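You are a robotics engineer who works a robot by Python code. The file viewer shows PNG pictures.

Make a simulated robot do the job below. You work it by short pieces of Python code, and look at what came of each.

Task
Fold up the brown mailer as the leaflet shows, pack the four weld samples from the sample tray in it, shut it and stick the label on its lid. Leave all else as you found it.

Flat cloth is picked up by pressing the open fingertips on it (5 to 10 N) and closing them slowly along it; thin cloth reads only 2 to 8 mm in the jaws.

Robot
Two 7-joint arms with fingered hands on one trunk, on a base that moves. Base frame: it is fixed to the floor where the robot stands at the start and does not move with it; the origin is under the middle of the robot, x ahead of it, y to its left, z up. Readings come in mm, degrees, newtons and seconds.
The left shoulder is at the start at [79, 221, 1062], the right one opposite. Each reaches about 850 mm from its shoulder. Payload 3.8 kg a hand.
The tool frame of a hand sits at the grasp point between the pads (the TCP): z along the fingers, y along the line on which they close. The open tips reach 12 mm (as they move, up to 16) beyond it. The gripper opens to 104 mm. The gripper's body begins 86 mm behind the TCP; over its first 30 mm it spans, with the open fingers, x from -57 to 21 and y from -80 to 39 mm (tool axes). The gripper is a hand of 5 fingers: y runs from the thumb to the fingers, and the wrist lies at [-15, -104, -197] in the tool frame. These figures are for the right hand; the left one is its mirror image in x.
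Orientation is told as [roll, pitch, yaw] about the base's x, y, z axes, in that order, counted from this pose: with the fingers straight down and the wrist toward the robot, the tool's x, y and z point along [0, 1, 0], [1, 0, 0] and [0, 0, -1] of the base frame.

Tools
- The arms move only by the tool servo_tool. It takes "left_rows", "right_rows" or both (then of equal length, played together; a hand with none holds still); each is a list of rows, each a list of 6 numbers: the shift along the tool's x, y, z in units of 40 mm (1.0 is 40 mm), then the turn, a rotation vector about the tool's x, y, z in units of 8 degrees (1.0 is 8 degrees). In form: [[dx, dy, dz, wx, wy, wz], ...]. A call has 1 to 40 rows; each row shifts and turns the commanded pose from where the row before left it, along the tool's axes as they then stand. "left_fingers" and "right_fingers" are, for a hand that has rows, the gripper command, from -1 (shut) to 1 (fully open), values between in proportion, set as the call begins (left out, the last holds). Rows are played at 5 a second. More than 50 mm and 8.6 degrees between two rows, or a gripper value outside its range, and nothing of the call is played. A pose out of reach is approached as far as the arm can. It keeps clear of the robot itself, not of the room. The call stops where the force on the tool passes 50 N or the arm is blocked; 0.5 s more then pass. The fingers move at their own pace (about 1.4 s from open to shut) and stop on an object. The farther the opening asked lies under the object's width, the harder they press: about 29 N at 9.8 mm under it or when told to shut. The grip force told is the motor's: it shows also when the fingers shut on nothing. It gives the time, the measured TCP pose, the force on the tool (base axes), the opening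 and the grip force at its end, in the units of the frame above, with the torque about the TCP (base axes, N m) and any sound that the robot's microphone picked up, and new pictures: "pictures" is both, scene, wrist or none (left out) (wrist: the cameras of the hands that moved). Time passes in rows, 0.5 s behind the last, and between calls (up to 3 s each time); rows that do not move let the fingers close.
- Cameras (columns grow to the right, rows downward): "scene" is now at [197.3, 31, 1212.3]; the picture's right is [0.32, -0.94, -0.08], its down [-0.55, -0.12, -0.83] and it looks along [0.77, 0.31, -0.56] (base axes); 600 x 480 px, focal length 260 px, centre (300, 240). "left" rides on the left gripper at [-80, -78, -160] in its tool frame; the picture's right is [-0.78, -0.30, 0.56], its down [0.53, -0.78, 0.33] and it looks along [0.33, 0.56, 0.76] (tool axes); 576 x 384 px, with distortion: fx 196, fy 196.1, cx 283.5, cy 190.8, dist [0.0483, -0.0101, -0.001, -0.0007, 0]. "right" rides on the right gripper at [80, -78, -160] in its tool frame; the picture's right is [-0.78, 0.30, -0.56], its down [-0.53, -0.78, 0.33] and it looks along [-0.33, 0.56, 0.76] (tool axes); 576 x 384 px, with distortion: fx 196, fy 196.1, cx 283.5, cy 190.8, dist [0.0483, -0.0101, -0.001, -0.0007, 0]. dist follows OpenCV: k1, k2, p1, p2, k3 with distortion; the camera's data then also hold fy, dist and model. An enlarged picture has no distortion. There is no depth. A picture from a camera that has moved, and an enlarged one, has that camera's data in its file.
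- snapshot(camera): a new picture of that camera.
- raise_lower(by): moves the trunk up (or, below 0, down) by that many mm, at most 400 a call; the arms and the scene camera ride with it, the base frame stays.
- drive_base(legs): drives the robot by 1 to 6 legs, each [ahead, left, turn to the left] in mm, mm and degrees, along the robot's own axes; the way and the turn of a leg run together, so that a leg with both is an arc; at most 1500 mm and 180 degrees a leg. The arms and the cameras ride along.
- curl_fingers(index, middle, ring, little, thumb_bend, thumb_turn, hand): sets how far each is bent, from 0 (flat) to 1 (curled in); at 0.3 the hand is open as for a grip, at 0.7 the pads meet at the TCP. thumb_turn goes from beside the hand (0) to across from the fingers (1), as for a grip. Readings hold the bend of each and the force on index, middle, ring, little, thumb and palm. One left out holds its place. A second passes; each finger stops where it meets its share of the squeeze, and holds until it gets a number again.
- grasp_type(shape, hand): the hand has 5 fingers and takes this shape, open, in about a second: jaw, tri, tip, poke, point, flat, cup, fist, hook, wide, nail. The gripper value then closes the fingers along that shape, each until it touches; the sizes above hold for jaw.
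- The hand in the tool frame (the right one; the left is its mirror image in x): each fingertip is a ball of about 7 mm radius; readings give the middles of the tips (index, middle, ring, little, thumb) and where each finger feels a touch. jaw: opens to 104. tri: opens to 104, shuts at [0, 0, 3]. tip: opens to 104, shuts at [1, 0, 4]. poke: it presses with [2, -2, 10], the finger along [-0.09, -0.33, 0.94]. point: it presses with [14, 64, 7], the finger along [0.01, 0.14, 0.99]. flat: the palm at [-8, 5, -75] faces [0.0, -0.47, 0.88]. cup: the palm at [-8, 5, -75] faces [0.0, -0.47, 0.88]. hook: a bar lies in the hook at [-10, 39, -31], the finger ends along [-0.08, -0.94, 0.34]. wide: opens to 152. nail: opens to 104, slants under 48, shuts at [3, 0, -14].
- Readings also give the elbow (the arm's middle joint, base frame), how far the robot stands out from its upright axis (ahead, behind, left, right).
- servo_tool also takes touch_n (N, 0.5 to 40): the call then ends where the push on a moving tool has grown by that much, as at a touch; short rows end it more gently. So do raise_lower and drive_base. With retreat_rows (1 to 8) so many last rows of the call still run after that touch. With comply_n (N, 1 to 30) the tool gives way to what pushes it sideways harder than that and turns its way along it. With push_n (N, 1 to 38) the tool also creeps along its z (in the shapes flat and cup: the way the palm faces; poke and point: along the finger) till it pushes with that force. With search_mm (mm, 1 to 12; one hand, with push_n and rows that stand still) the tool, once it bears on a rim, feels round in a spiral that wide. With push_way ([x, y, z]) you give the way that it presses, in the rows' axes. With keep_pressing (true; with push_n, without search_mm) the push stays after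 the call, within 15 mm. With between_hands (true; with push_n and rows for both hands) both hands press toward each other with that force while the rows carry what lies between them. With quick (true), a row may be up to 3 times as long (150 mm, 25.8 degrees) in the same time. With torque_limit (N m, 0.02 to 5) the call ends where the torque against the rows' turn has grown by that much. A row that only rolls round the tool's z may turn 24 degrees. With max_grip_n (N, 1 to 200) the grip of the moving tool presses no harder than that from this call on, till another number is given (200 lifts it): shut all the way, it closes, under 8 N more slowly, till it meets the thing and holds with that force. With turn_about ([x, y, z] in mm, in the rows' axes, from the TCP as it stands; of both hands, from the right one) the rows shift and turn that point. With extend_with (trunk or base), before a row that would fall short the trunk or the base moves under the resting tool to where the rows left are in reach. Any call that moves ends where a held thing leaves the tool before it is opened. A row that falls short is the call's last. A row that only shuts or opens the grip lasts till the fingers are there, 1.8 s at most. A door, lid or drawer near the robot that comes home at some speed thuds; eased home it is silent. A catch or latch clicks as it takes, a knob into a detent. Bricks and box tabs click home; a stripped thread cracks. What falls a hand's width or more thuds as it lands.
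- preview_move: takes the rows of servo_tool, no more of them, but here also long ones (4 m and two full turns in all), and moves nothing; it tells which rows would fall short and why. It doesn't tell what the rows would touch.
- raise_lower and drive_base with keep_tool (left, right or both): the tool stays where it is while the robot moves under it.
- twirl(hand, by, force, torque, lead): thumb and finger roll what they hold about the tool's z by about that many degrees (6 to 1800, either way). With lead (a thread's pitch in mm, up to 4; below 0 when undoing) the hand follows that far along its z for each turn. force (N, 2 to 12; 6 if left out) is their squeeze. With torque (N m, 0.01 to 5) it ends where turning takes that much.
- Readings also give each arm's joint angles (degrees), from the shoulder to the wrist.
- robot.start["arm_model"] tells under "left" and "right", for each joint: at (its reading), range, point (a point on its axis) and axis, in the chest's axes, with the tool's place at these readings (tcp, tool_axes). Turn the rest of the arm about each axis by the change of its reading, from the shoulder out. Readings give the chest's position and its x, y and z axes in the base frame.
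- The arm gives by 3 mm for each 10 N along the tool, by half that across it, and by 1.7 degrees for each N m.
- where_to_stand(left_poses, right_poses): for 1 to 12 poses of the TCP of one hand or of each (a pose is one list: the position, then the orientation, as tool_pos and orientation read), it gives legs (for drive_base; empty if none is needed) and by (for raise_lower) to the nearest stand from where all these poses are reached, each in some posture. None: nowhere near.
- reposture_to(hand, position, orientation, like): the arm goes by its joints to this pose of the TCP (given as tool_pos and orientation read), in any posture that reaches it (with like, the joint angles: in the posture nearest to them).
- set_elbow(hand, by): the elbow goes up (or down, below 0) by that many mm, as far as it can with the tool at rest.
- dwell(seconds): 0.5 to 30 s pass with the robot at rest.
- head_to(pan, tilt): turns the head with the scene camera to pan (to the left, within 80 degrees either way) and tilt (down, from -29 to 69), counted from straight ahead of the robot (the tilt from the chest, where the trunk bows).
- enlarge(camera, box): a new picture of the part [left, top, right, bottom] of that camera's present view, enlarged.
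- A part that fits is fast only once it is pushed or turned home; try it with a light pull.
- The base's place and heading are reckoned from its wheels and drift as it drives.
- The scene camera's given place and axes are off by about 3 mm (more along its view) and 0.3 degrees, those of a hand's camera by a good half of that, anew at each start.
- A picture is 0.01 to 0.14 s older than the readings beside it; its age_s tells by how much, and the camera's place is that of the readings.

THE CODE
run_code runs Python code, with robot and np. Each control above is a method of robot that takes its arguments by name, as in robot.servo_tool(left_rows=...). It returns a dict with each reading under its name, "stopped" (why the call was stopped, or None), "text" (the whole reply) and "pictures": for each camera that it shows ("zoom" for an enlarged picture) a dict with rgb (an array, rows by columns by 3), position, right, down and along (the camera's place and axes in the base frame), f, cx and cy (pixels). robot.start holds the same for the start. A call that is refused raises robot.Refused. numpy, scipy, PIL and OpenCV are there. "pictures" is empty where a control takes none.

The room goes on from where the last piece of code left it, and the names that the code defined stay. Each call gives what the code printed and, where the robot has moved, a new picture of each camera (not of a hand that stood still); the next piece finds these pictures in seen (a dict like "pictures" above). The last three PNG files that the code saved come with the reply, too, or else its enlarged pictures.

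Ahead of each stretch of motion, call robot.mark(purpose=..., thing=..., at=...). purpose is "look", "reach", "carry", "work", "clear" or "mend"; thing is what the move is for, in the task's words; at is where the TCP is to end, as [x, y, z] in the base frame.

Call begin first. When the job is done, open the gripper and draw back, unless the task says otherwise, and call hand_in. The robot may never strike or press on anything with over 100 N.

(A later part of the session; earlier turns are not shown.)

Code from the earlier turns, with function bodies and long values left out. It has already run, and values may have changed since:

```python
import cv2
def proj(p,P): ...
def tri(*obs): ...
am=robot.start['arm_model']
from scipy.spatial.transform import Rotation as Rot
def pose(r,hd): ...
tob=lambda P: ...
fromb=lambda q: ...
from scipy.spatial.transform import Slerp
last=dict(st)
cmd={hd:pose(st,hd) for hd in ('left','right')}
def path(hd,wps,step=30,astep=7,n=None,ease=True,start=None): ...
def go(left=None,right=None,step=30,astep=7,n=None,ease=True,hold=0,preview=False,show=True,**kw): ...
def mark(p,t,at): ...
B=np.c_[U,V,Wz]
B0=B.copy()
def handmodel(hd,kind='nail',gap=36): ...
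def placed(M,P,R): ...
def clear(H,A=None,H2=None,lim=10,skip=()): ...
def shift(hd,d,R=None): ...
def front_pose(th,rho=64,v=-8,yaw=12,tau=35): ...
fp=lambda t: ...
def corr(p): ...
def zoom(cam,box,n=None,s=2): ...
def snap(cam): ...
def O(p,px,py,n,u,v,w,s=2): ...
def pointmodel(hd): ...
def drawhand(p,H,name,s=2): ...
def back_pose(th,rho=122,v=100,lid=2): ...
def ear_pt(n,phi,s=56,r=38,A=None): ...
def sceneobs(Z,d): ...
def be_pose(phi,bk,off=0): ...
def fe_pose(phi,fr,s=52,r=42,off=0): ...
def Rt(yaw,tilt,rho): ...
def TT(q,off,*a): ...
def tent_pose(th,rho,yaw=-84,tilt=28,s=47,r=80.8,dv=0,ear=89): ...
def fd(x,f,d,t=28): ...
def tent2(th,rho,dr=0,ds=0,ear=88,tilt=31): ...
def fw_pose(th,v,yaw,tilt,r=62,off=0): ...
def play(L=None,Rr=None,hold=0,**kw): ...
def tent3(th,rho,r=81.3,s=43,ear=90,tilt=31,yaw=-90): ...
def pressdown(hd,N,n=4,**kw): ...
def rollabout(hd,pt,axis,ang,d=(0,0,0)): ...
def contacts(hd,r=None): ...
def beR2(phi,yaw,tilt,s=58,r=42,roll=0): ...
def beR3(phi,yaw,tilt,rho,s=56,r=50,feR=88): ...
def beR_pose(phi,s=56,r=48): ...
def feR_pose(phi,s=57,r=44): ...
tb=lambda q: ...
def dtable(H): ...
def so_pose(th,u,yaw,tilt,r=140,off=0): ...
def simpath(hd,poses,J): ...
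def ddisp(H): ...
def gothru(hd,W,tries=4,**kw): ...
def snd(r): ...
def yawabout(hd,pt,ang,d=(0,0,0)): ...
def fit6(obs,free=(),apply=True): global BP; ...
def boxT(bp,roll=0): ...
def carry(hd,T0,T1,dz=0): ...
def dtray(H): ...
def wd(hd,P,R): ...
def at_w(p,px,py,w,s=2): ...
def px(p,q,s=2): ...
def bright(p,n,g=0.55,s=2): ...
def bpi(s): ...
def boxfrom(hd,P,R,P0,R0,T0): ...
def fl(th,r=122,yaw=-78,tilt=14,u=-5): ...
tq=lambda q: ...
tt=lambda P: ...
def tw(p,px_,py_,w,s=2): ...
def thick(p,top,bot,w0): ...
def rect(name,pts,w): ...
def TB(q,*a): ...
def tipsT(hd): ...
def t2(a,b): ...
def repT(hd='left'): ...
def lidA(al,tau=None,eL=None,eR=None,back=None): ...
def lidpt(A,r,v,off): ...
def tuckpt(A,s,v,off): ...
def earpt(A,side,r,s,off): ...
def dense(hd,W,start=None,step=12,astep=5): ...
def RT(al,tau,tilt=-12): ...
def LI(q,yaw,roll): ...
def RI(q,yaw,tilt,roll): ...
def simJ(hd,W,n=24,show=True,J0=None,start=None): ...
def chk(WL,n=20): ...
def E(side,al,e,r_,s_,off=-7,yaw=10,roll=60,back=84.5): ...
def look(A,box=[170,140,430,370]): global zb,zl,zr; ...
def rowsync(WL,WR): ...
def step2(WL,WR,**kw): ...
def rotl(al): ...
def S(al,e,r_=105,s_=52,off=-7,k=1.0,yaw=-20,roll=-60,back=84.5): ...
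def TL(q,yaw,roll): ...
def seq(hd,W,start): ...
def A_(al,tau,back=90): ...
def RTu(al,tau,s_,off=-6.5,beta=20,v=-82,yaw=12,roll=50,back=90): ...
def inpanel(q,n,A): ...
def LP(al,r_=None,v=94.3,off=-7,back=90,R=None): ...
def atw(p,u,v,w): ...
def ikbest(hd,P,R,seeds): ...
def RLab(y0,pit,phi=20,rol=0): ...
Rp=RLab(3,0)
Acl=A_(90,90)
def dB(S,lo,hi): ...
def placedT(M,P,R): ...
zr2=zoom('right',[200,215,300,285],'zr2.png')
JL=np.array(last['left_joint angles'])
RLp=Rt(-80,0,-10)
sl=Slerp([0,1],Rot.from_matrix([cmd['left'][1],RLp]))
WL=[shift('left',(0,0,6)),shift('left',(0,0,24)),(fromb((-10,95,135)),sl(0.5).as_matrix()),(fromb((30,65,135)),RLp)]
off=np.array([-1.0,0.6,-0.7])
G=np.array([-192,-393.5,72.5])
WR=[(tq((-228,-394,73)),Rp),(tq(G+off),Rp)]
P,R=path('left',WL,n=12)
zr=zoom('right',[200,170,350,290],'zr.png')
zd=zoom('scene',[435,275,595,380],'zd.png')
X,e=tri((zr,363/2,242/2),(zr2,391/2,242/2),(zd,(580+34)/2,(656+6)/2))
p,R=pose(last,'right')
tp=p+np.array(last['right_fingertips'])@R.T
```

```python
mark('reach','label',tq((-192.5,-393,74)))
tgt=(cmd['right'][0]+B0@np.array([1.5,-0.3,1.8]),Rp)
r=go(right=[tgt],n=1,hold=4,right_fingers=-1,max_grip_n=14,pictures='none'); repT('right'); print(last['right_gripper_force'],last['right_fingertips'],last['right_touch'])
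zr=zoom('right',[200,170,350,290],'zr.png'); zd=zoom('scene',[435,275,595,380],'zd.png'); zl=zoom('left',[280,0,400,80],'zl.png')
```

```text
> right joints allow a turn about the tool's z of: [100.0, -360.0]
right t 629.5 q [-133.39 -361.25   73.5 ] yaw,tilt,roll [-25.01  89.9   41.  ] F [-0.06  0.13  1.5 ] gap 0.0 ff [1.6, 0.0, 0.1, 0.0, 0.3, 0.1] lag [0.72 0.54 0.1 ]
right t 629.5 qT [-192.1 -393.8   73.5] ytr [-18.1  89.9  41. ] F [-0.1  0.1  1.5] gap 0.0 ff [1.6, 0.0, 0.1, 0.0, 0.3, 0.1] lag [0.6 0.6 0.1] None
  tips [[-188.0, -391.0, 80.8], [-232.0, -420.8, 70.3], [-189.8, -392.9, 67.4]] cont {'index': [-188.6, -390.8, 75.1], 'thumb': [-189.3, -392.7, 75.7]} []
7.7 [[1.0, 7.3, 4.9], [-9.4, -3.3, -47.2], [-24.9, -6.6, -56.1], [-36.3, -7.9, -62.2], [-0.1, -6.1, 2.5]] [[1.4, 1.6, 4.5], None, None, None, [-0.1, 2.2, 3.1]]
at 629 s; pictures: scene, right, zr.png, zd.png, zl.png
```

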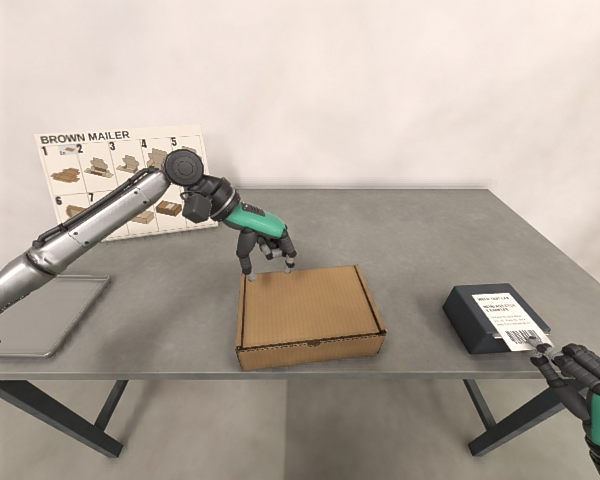

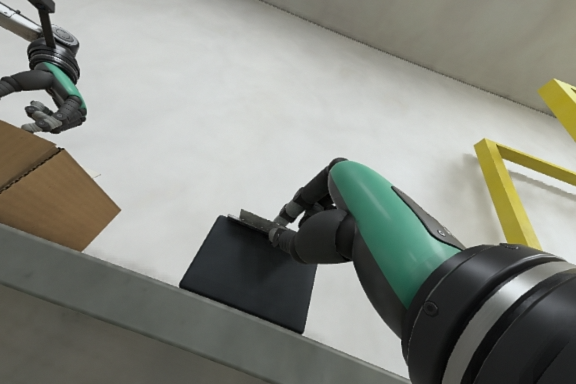

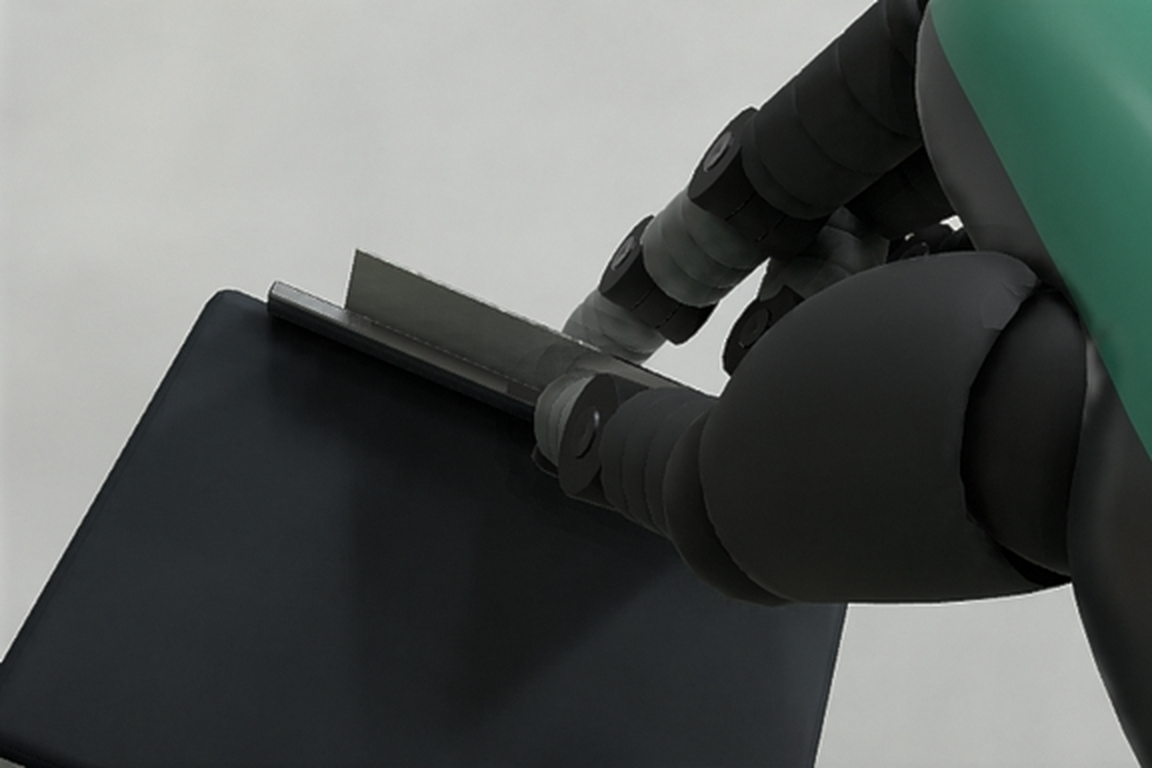

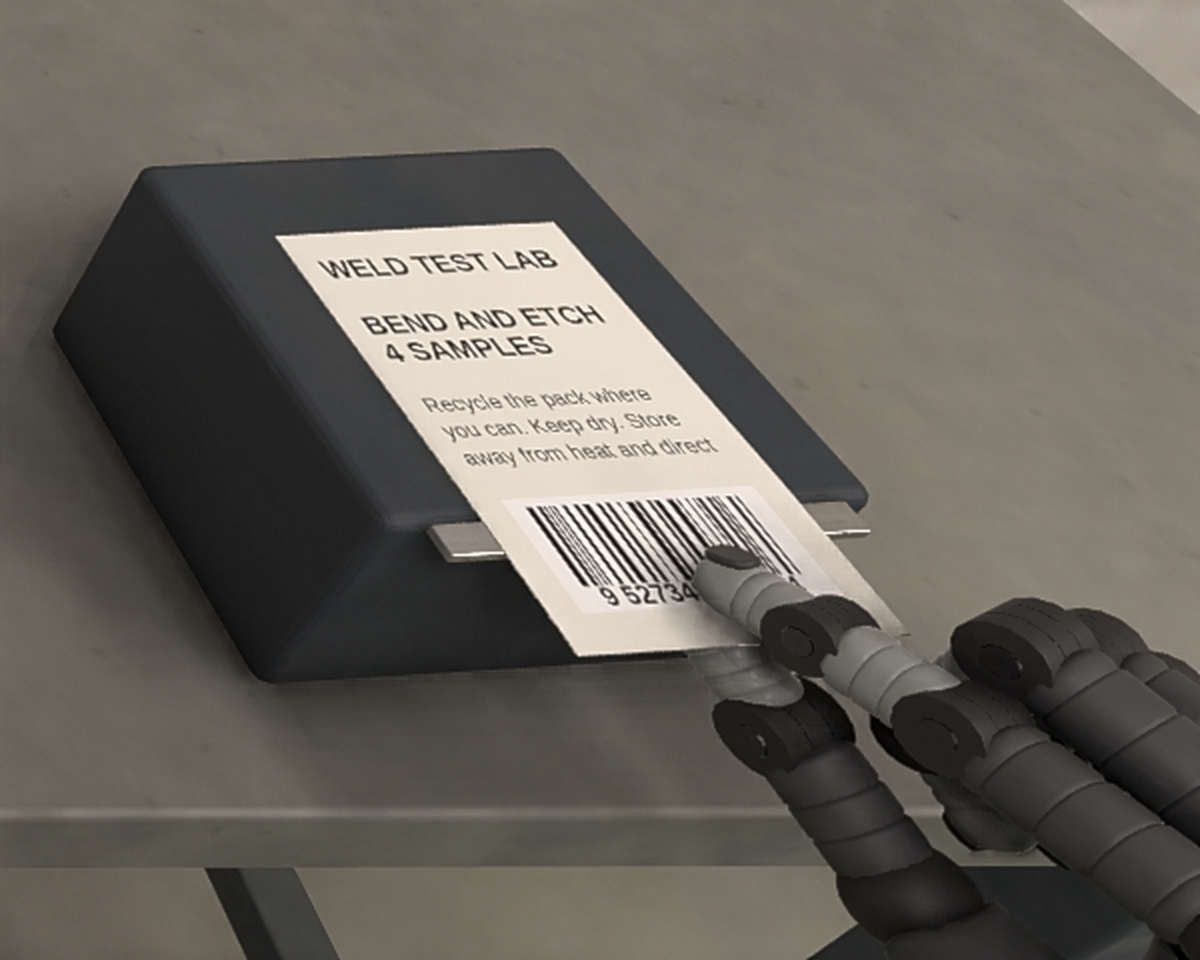

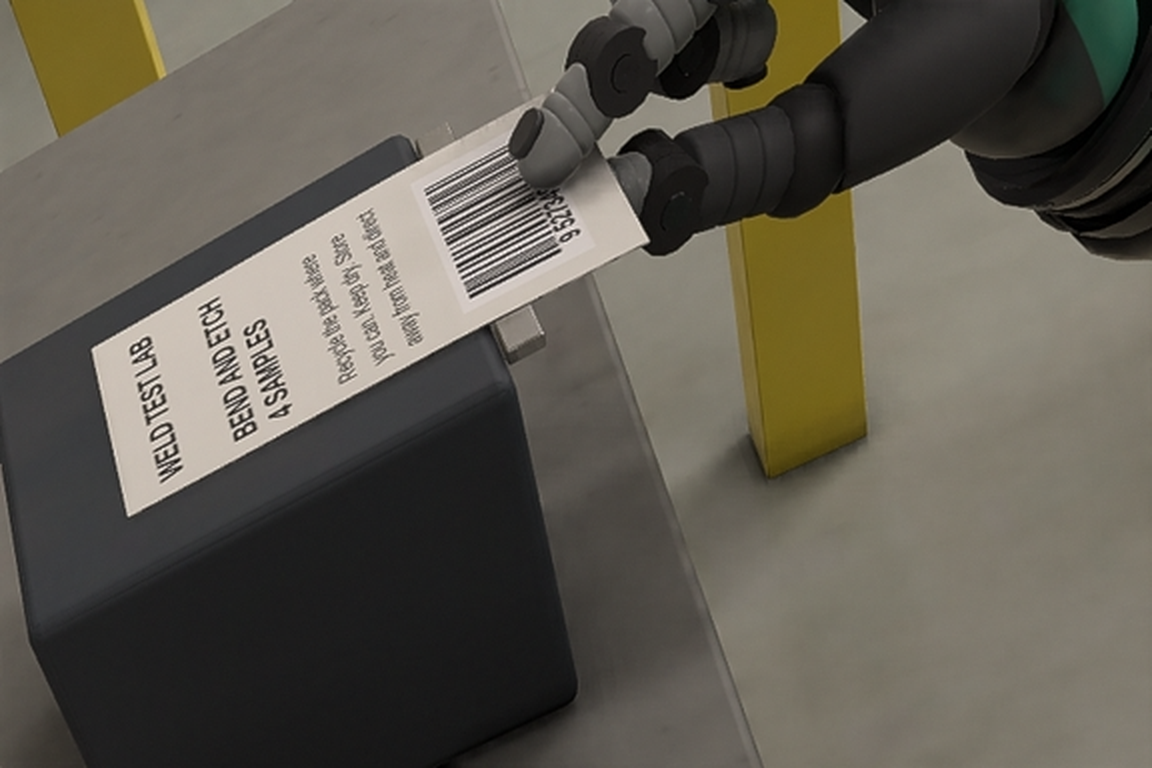

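```python
zd0=zd
mark('carry','label',tq((-204,-394,104)))
P0=cmd['right'][0]
r=go(right=[(P0+B0@np.array([-2,0,4]),Rp),(P0+B0@np.array([-6,-0.3,14]),Rp)],n=6,pictures='none'); repT('right'); print(last['right_gripper_force'],last['right_fingertips'],last['right_touch'],last['right_wrist_torque'])
zr=zoom('right',[200,170,350,290],'zr.png'); zd=zoom('scene',[435,275,595,380],'zd.png'); zl=zoom('left',[280,0,400,80],'zl.png')
```

```text
> right joints allow a turn about the tool's z of: [90.0, -360.0]
right t 631.2 q [-139.24 -361.11   87.2 ] yaw,tilt,roll [-16.61  89.8   32.6 ] F [ 0.31  0.32 -0.2 ] gap 0.5 ff [12.8, 0.0, 0.1, 0.1, 12.8, 0.1] lag [0.58 0.83 0.4 ]
right t 631.2 qT [-198.  -394.4   87.2] ytr [-9.7 89.8 32.6] F [ 0.3  0.4 -0.2] gap 0.5 ff [12.8, 0.0, 0.1, 0.1, 12.8, 0.1] lag [0.5 0.9 0.4] None
  tips [[-195.3, -392.8, 93.1], [-247.3, -425.6, 84.2], [-195.9, -393.8, 84.1]] cont {'index': [-195.3, -392.1, 89.4], 'thumb': [-196.2, -392.7, 88.6]} []
13.6 [[0.4, 5.9, 3.1], [-9.5, -3.2, -57.6], [-24.8, -5.4, -65.6], [-36.5, -4.9, -70.3], [-0.3, -3.1, 2.1]] [[1.0, 2.2, 3.3], None, None, None, [0.9, 1.4, 2.3]] [-0.01, 0.0, 0.0]
at 631 s; pictures: scene, right, zr.png, zd.png, zl.png
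```

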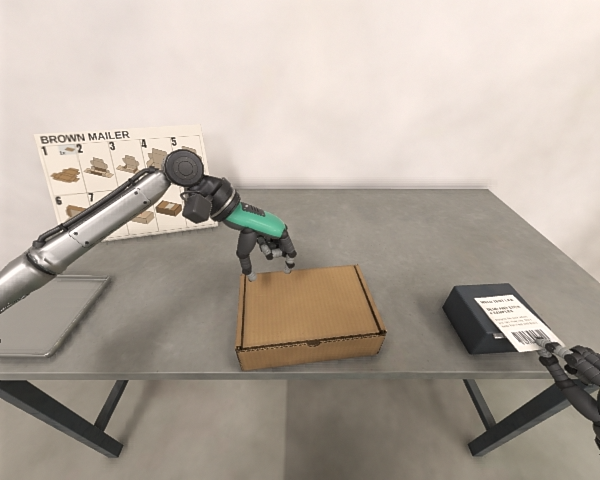

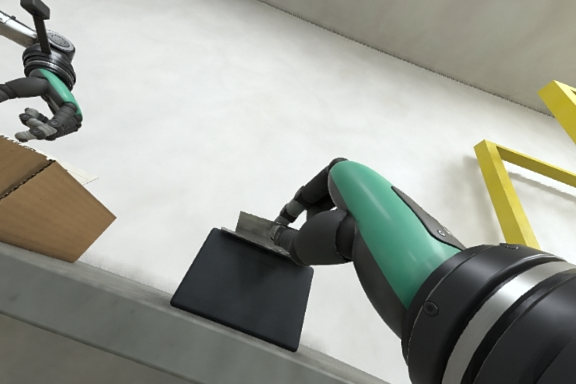

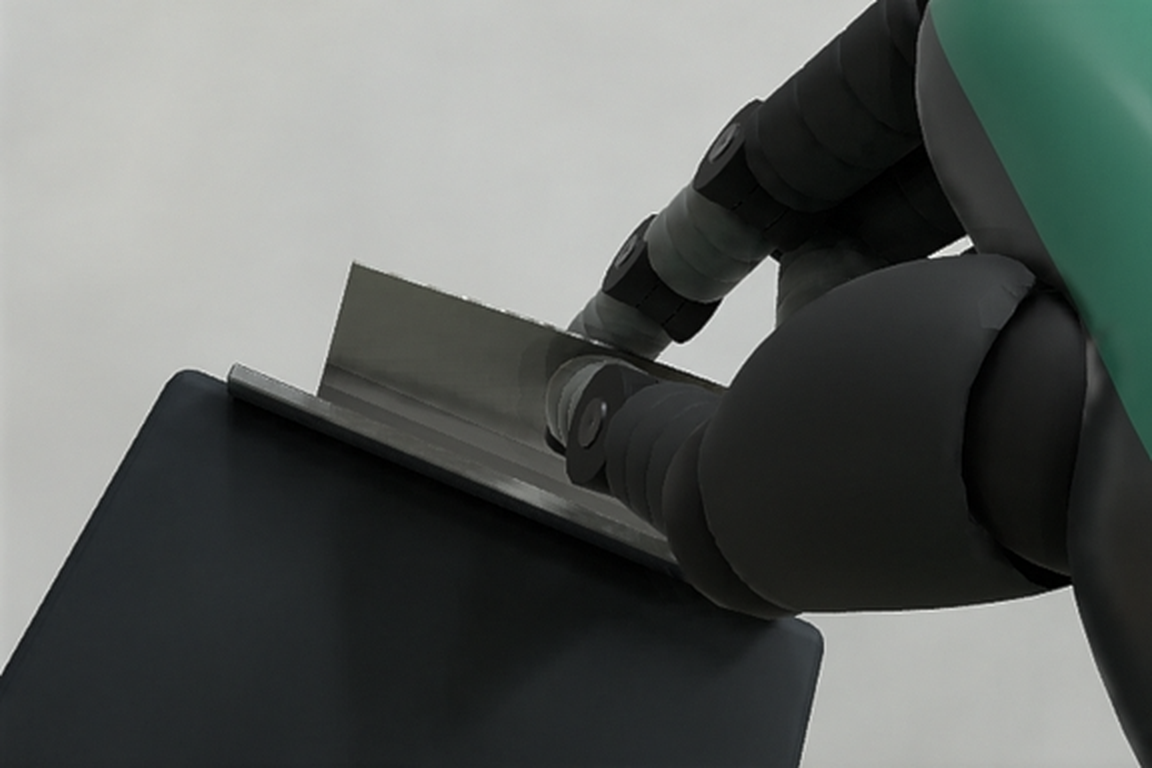

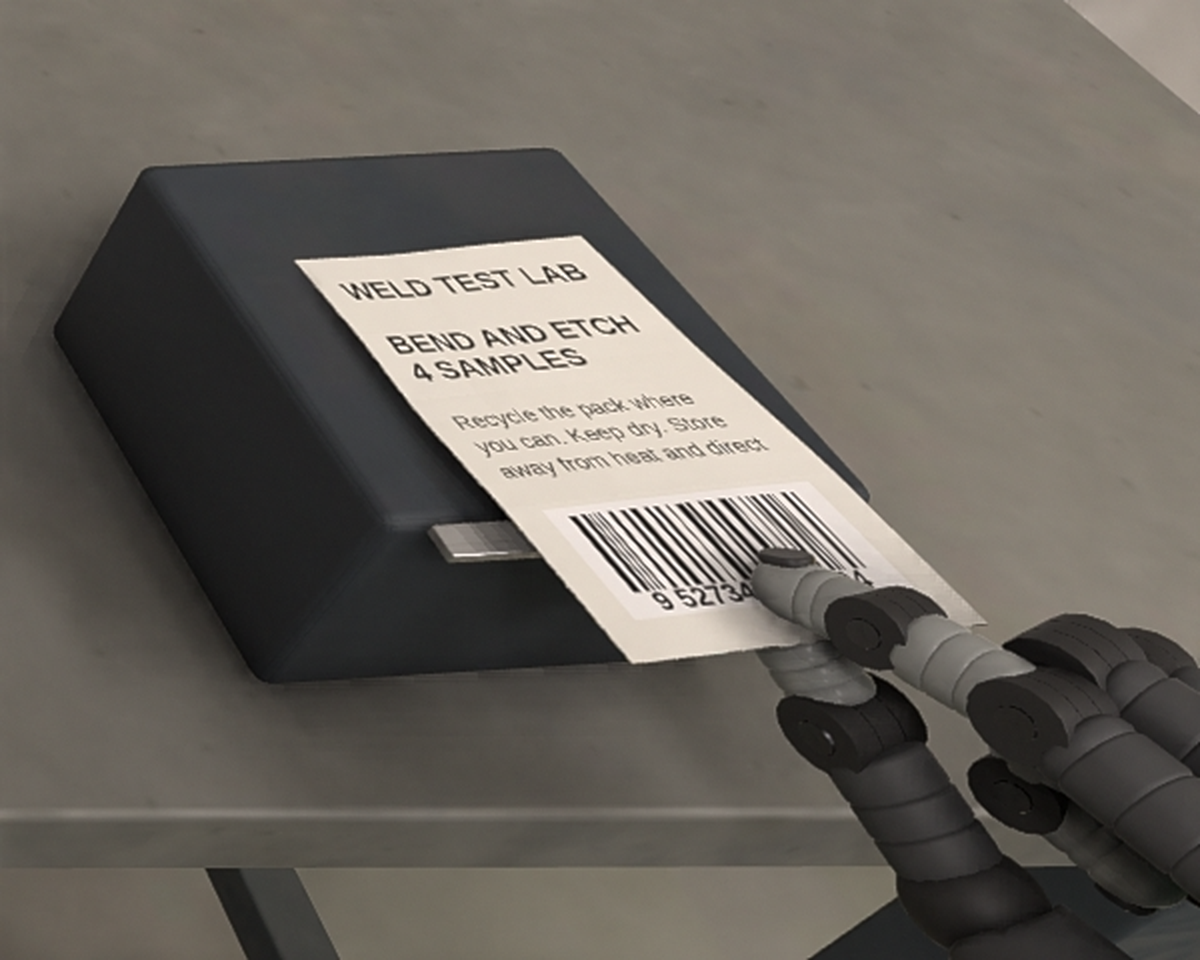

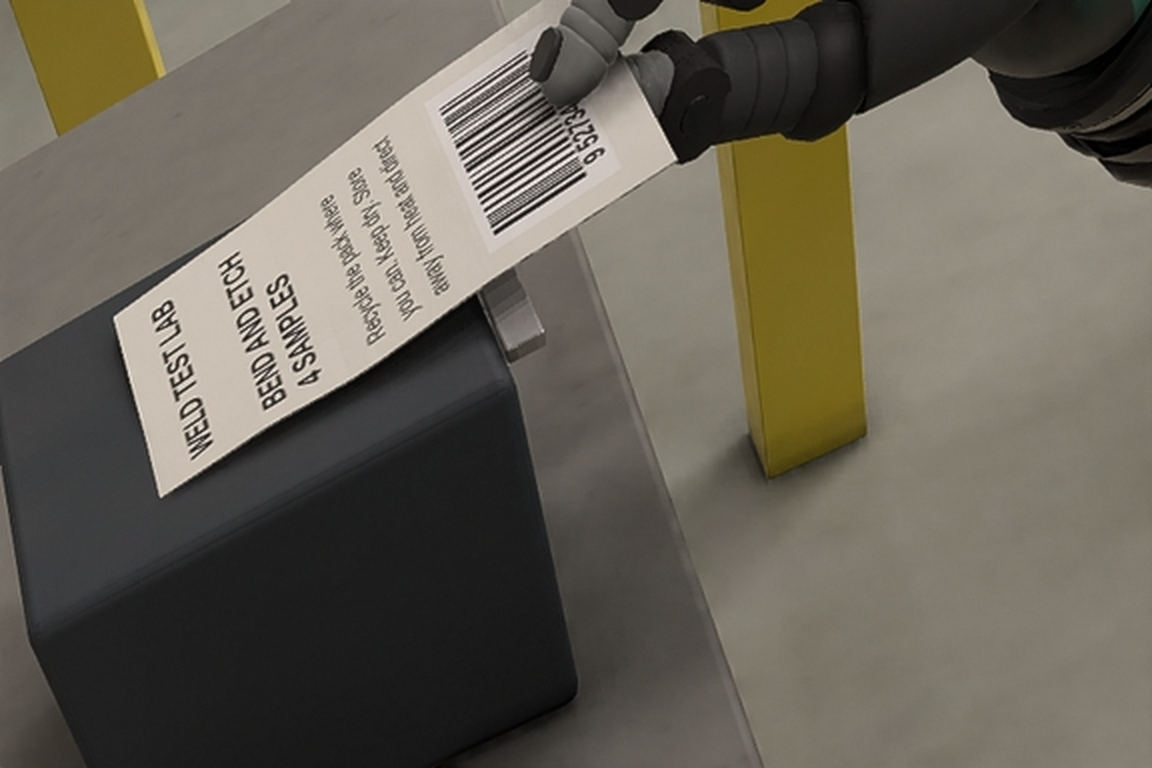

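```python
R2=RLab(5.5,0)
WR=[(tq((-204,-392,118)),Rp),(tq((-196,-345,145)),Rp),(tq((-176,-235,150)),R2)]
go(right=WR,preview=True,step=22)
mark('carry','label',WR[-1][0])
r=go(right=WR,step=22,hold=1,pictures='none'); repT('right'); print(last['right_gripper_force'],last['right_fingertips'],last['right_touch'],last['right_joint angles'])
zr=zoom('right',[170,150,350,300],'zr.png'); zd=zoom('scene',[380,240,540,370],'zd.png'); zl=zoom('left',[230,0,410,130],'zl.png')
```

```text
10 rows: every row is in reach
right fingertips at the last pose, as now bent (base frame): [[557.0, 87.0, 955.0], [514.0, 43.0, 946.0], [518.0, 26.0, 944.0], [521.0, 13.0, 944.0], [557.0, 86.0, 946.0]]
  > right joints allow a turn about the tool's z of: [70.0, -140.0]
right t 633.6 q [ -98.43 -205.05  148.8 ] yaw,tilt,roll [ 34.29  89.9  -15.5 ] F [ 0.15  1.11 -0.2 ] gap 0.5 ff [12.7, 0.1, 0.0, 0.0, 12.3, 0.0] lag [ 0.18 -0.47  1.2 ]
right t 633.6 qT [-176.2 -234.6  148.8] ytr [ 41.2  89.9 -15.5] F [ 0.   1.1 -0.2] gap 0.5 ff [12.7, 0.1, 0.0, 0.0, 12.3, 0.0] lag [ 0.2 -0.4  1.2] None
  tips [[-175.1, -231.0, 154.6], [-224.0, -268.1, 145.7], [-174.2, -233.9, 145.7]] cont {'index': [-174.3, -233.0, 150.7], 'thumb': [-175.1, -233.4, 151.1]} []
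13.5 [[2.7, 5.8, 2.6], [-9.5, -3.2, -57.6], [-24.8, -5.4, -65.6], [-36.5, -4.9, -70.3], [-0.3, -3.1, 2.1]] [[0.6, 1.9, 2.4], None, None, None, [0.6, 2.3, 1.5]] [-34.1, 36.1, 6.2, 122.8, 19.3, 50.4, 14.1]
at 634 s; pictures: scene, right, zr.png, zd.png, zl.png
```

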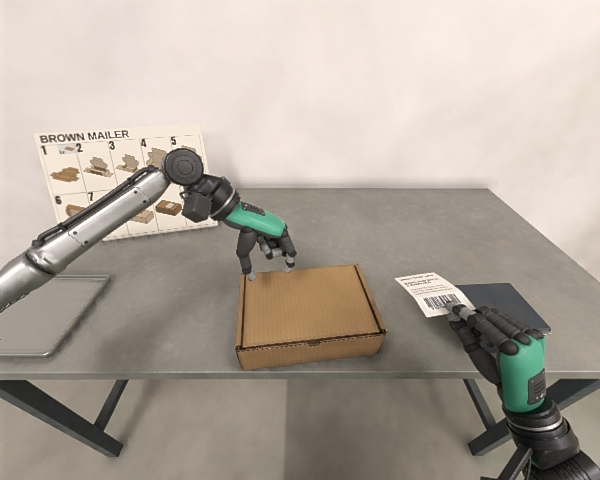

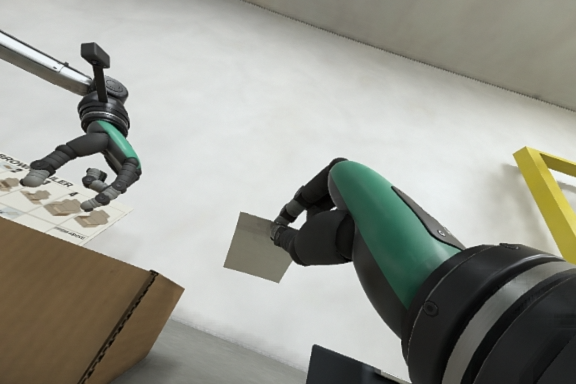

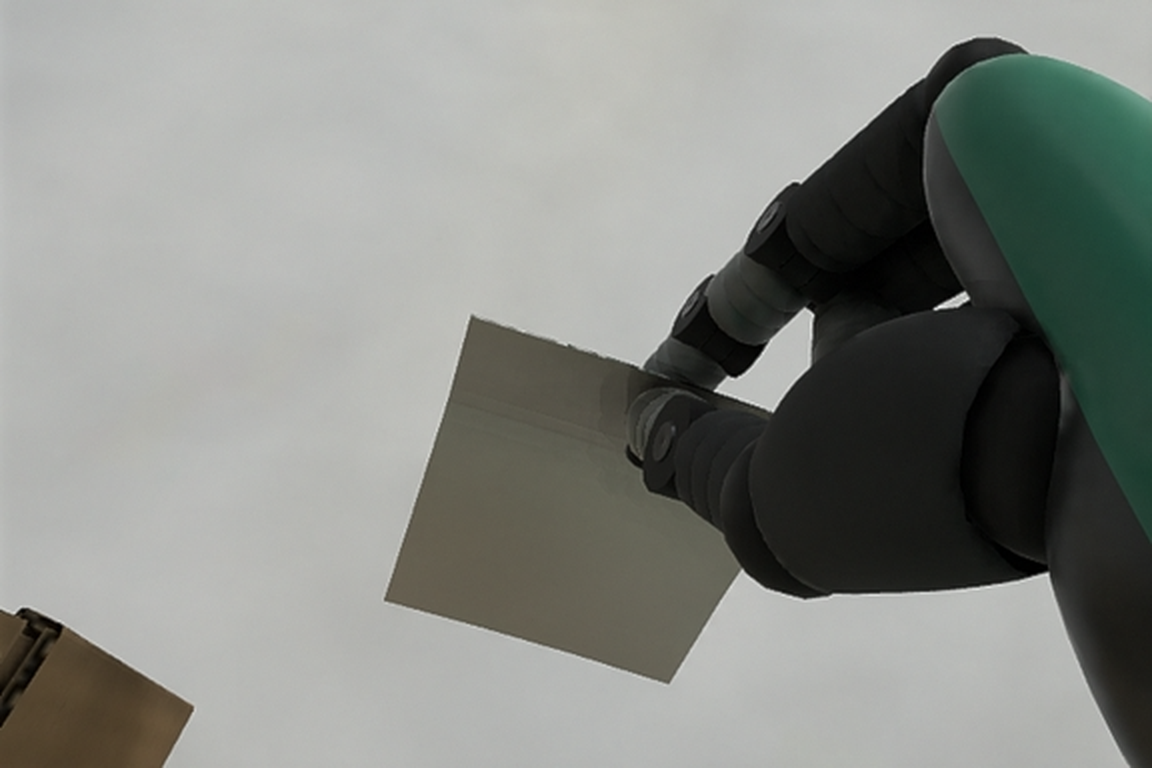

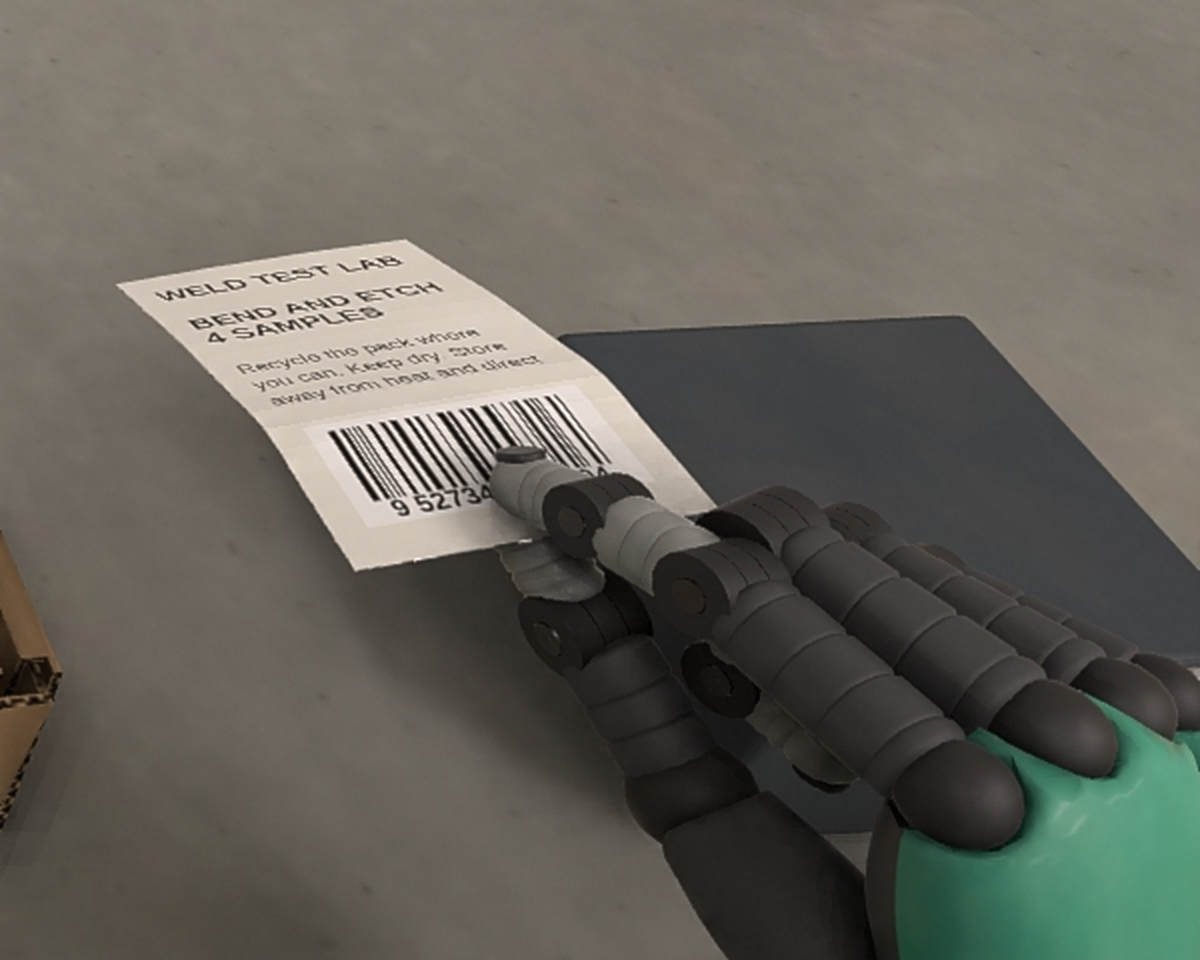

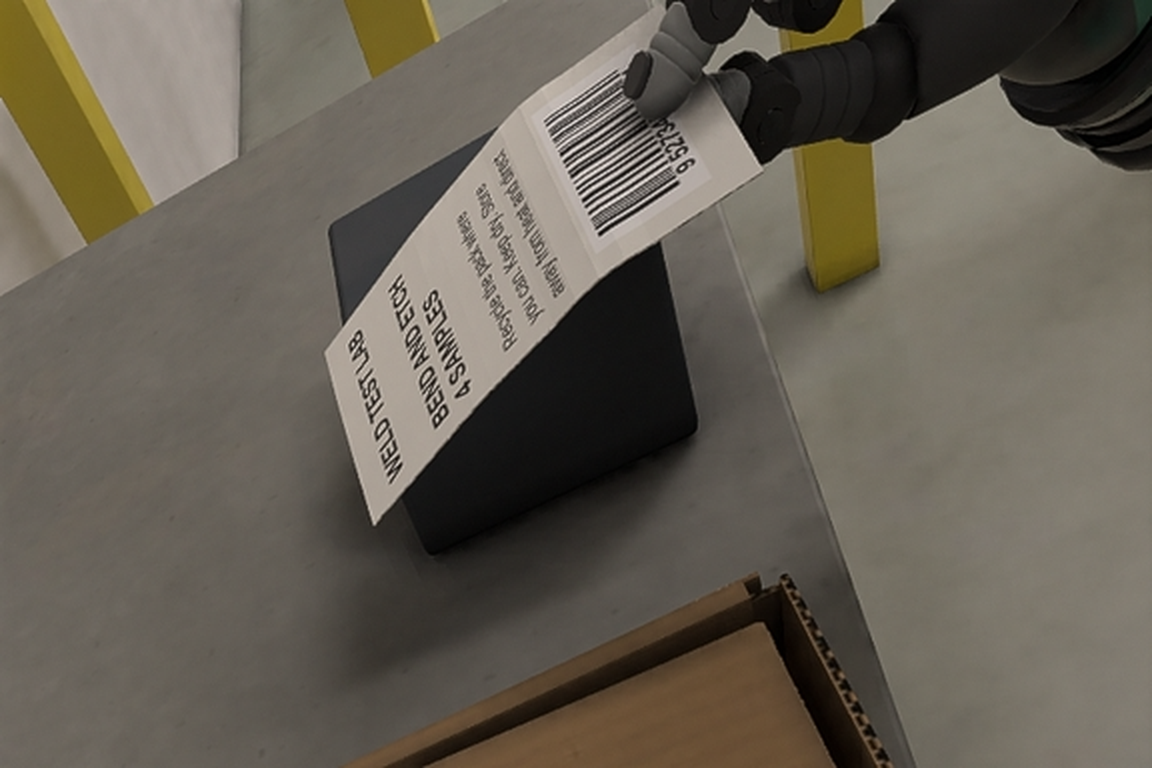

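```python
ob={'FL':[(zd,117,284),(zr,384,599),(zl,374,526)],'FR':[(zd,406,239),(zr,669,684),(zl,324,353)],'NL':[(zd,356,571),(zr,471,316),(zl,763,168)],'H1L':[(zd,262,427),(zl,608,272)],'H1R':[(zd,611,377),(zl,519,106)]}
LQ={}
for k,o in ob.items():
    X,e=tri(*[(p,u/2,v/2) for p,u,v in o]); LQ[k]=X; print(k,tob(X).round(1),e)
    if len(o)==3:
        for a,b in ((0,1),(0,2),(1,2)):
            X,e=tri(*[(p,u/2,v/2) for p,u,v in (o[a],o[b])]); print('    ',a,b,tob(X).round(1),e)
print(np.linalg.norm(LQ['FL']-LQ['FR']),np.linalg.norm(LQ['FL']-LQ['H1L']),np.linalg.norm(LQ['NL']-LQ['H1L']))
zb=zoom('scene',[200,220,420,380],'zb.png'); zl2=zoom('left',[230,80,470,320],'zl2.png')
```

```text
FL [   2.4 -168.   111.9] [1.2, 0.8, 1.2]
     0 1 [   3.8 -168.3  112. ] [0.5, 0.5]
     0 2 [   1.7 -166.4  113. ] [0.9, 0.9]
     1 2 [   1.4 -168.6  111.5] [0.5, 0.5]
FR [   2.6 -243.6  118.5] [1.0, 0.5, 0.8]
     0 1 [   3.9 -244.   118.4] [0.4, 0.4]
     0 2 [   2.1 -242.   119.6] [0.6, 0.6]
     1 2 [   1.9 -243.9  118.2] [0.1, 0.1]
NL [-104.4 -165.4  144.5] [1.0, 0.9, 1.0]
     0 1 [-103.3 -165.6  144.2] [0.6, 0.6]
     0 2 [-104.8 -163.5  146. ] [0.3, 0.3]
     1 2 [-105.6 -166.4  143.8] [0.3, 0.3]
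H1L [ -68.7 -161.4  144.8] [1.2, 1.2]
H1R [ -67.3 -241.   148.6] [0.6, 0.6]
75.8534324599005 78.56466089282566 35.93651094987855
at 634 s; pictures: zb.png, zl2.png
```

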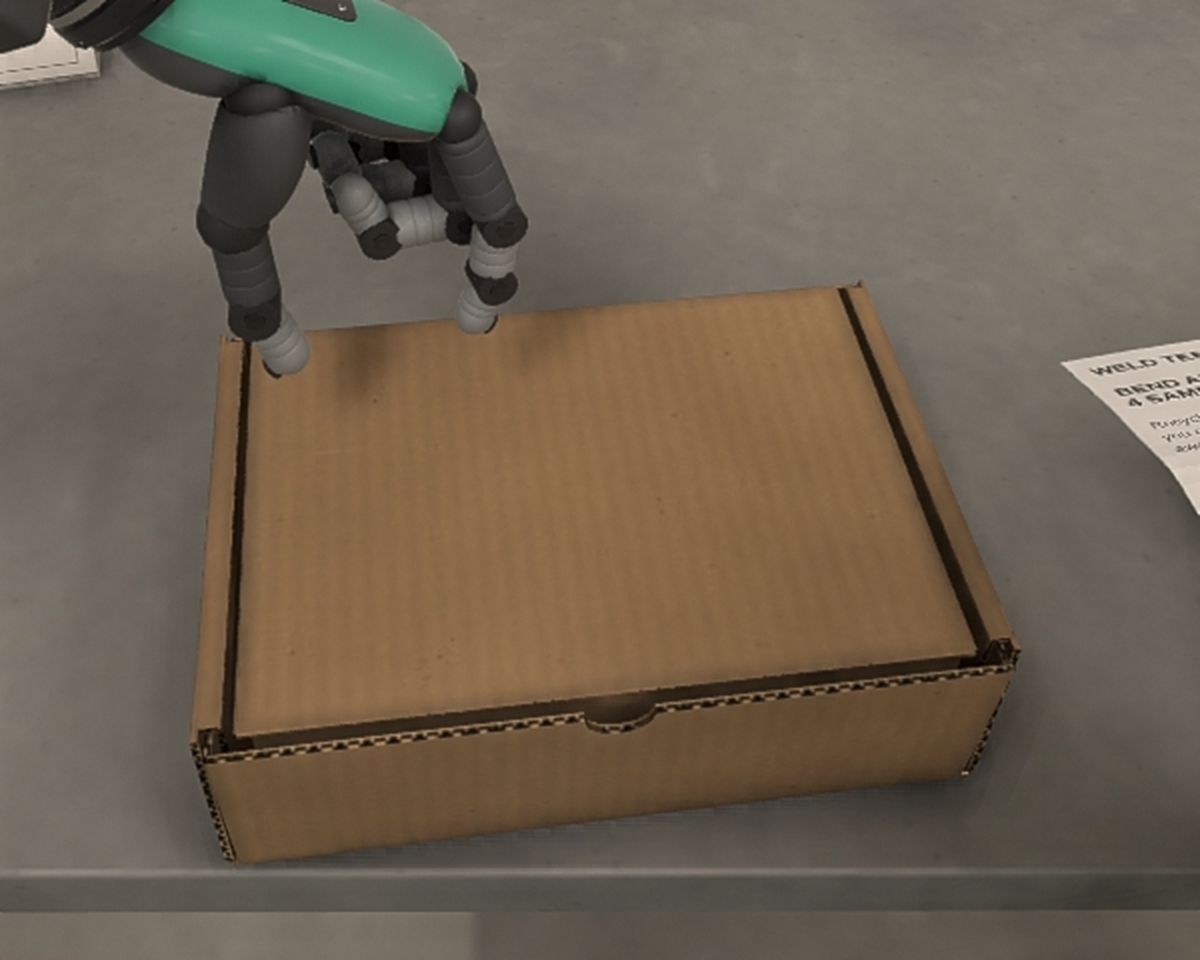

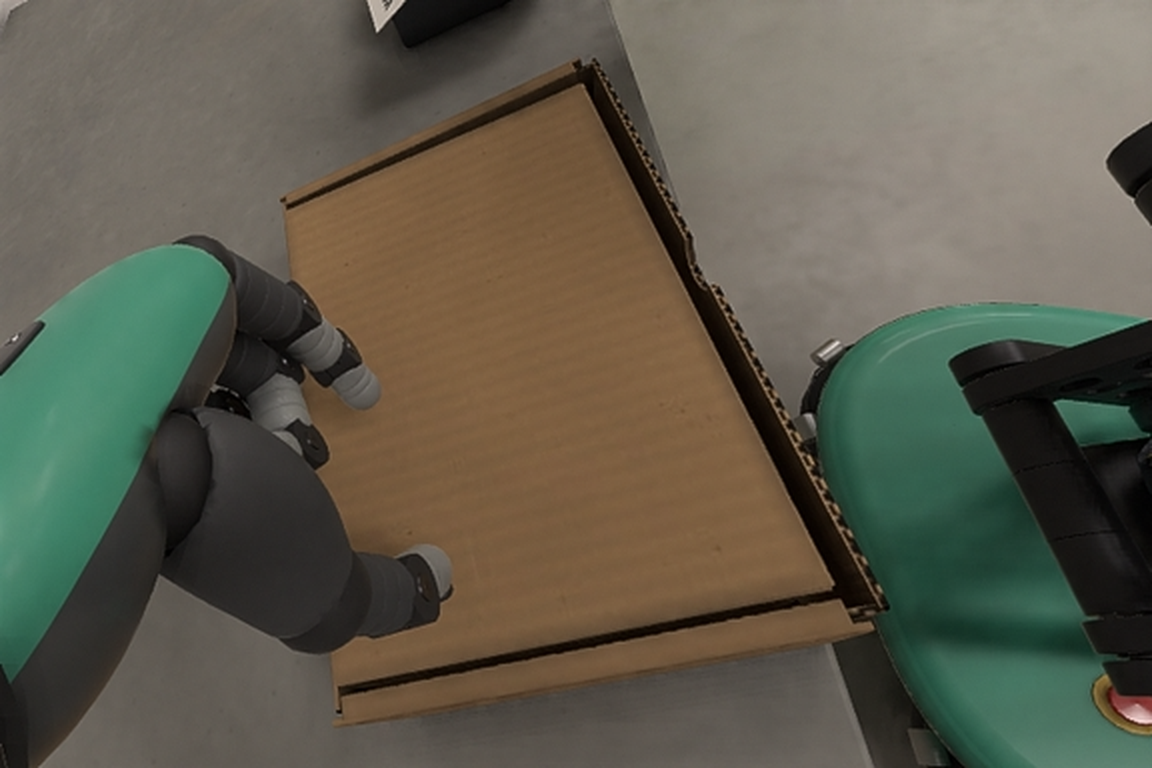

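```python
lid={'FLc':((236,737),(835,587)),'FRc':((976,654),(583,84)),'BRc':((838,288),(286,209)),'BLc':((251,340),(339,686))}
LID={}
for k,(a,b) in lid.items():
    X,e=tri((zb,a[0]/2,a[1]/2),(zl2,b[0]/2,b[1]/2)); LID[k]=tob(X); print(k,tob(X).round(1),e)
print('centre',np.mean(list(LID.values()),0))
# leaflet: label position in the top view
src=np.float32([[261,352],[790,292],[844,617],[322,682]])
H=cv2.getPerspectiveTransform(src,np.float32([[126,82],[-126,82],[-126,-82],[126,-82]]))
print(cv2.perspectiveTransform(np.float32([[[499,377],[655,359],[694,584],[539,604]]]),H))
p,R=pose(last,'right'); print({k:(v-p)@B for k,v in LQ.items()})
```

```text
FLc [-79.3 113.2  78.2] [0.2, 0.2]
FRc [ -79.1 -113.6   75.4] [0.4, 0.4]
BRc [  77.9 -114.2   80.9] [0.7, 0.7]
BLc [ 73.4 113.7  86.7] [0.2, 0.2]
centre [-1.8  -0.22 80.31]
[[[ 18.    56.75]
  [-56.68  56.76]
  [-56.9  -56.33]
  [ 18.06 -56.8 ]]]
{'FL': array([100.8 ,  37.02, -36.86]), 'FR': array([101.07, -38.55, -30.28]), 'NL': array([-5.97, 39.61, -4.34]), 'H1L': array([29.74, 43.67, -4.03]), 'H1R': array([ 31.11, -35.96,  -0.19])}
at 634 s; pictures: none, as the robot has not moved
```

```python
R3=RLab(5.5,0,20,5)
WR=[(fromb((-66,-110,144)),RLab(5.5,0,20,3)),(fromb((-45,-22,128)),R3)]
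WL=[(fromb((36,55,132)),Rt(-85,1.8,-10))]
go(right=WR,left=WL,preview=True,step=22)
simJ('right',WR+[(fromb((-49,-22,102)),RLab(5.5,20,20,5))],8)
mark('carry','label',WR[-1][0])
r=go(right=WR,left=WL,step=22,hold=1,left_fingers=-0.36,pictures='none'); print(last['right_gripper_force'],last['right_fingertips'],last['right_touch'],last['right_joint angles'])
zr=zoom('right',[170,150,350,300],'zr.png'); zb=zoom('scene',[200,220,420,380],'zb.png'); zl=zoom('left',[230,60,470,280],'zl.png')
```

```text
10 rows: every row is in reach
left fingertips at the last pose, as now bent (base frame): [[613.0, 345.0, 927.0], [614.0, 386.0, 975.0], [628.0, 396.0, 980.0], [639.0, 401.0, 985.0], [587.0, 403.0, 926.0]]
right fingertips at the last pose, as now bent (base frame): [[550.0, 279.0, 933.0], [508.0, 234.0, 921.0], [512.0, 217.0, 918.0], [514.0, 204.0, 916.0], [550.0, 277.0, 924.0]]
   0 [-34.  36.   6. 123.  19.  50.  14.] 0.0 [-595. -309.  139.] 350
   4 [-19.  21. -17. 120.  12.  41.   2.] 0.0 [-552. -236.   74.] 361
   8 [-23.  11. -21. 127.  12.  17.  -3.] 0.0 [-574. -183.   73.] 331
  > left joints allow a turn about the tool's z of: [120.0, -210.0]
  > right joints allow a turn about the tool's z of: [30.0, -110.0]
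left t 636.0 q [ 34.39  54.33 129.9 ] yaw,tilt,roll [-84.81   1.5   -9.6 ] F [-0.19 -0.25  1.2 ] gap 31.9 ff [0.0, 0.0, 0.1, 0.0, 0.0, 0.1] lag [1.61 0.67 2.1 ]
right t 636.0 q [-45.57 -22.64 127.6 ] yaw,tilt,roll [-89.61  85.2  108.3 ] F [ 0.06  0.19 -0.2 ] gap 0.5 ff [11.1, 0.0, 0.0, 0.1, 11.1, 0.0] lag [0.57 0.64 0.4 ]
13.4 [[4.9, 5.9, 4.1], [-9.5, -3.2, -57.6], [-25.6, -4.5, -64.8], [-36.5, -4.9, -70.3], [2.7, -2.8, 2.2]] [[3.9, 1.7, 2.9], None, None, None, [3.0, 1.5, 2.7]] [-14.8, 14.4, -23.9, 115.5, 8.9, 40.7, -2.4]
at 636 s; pictures: scene, right, left, zr.png, zb.png, zl.png
```

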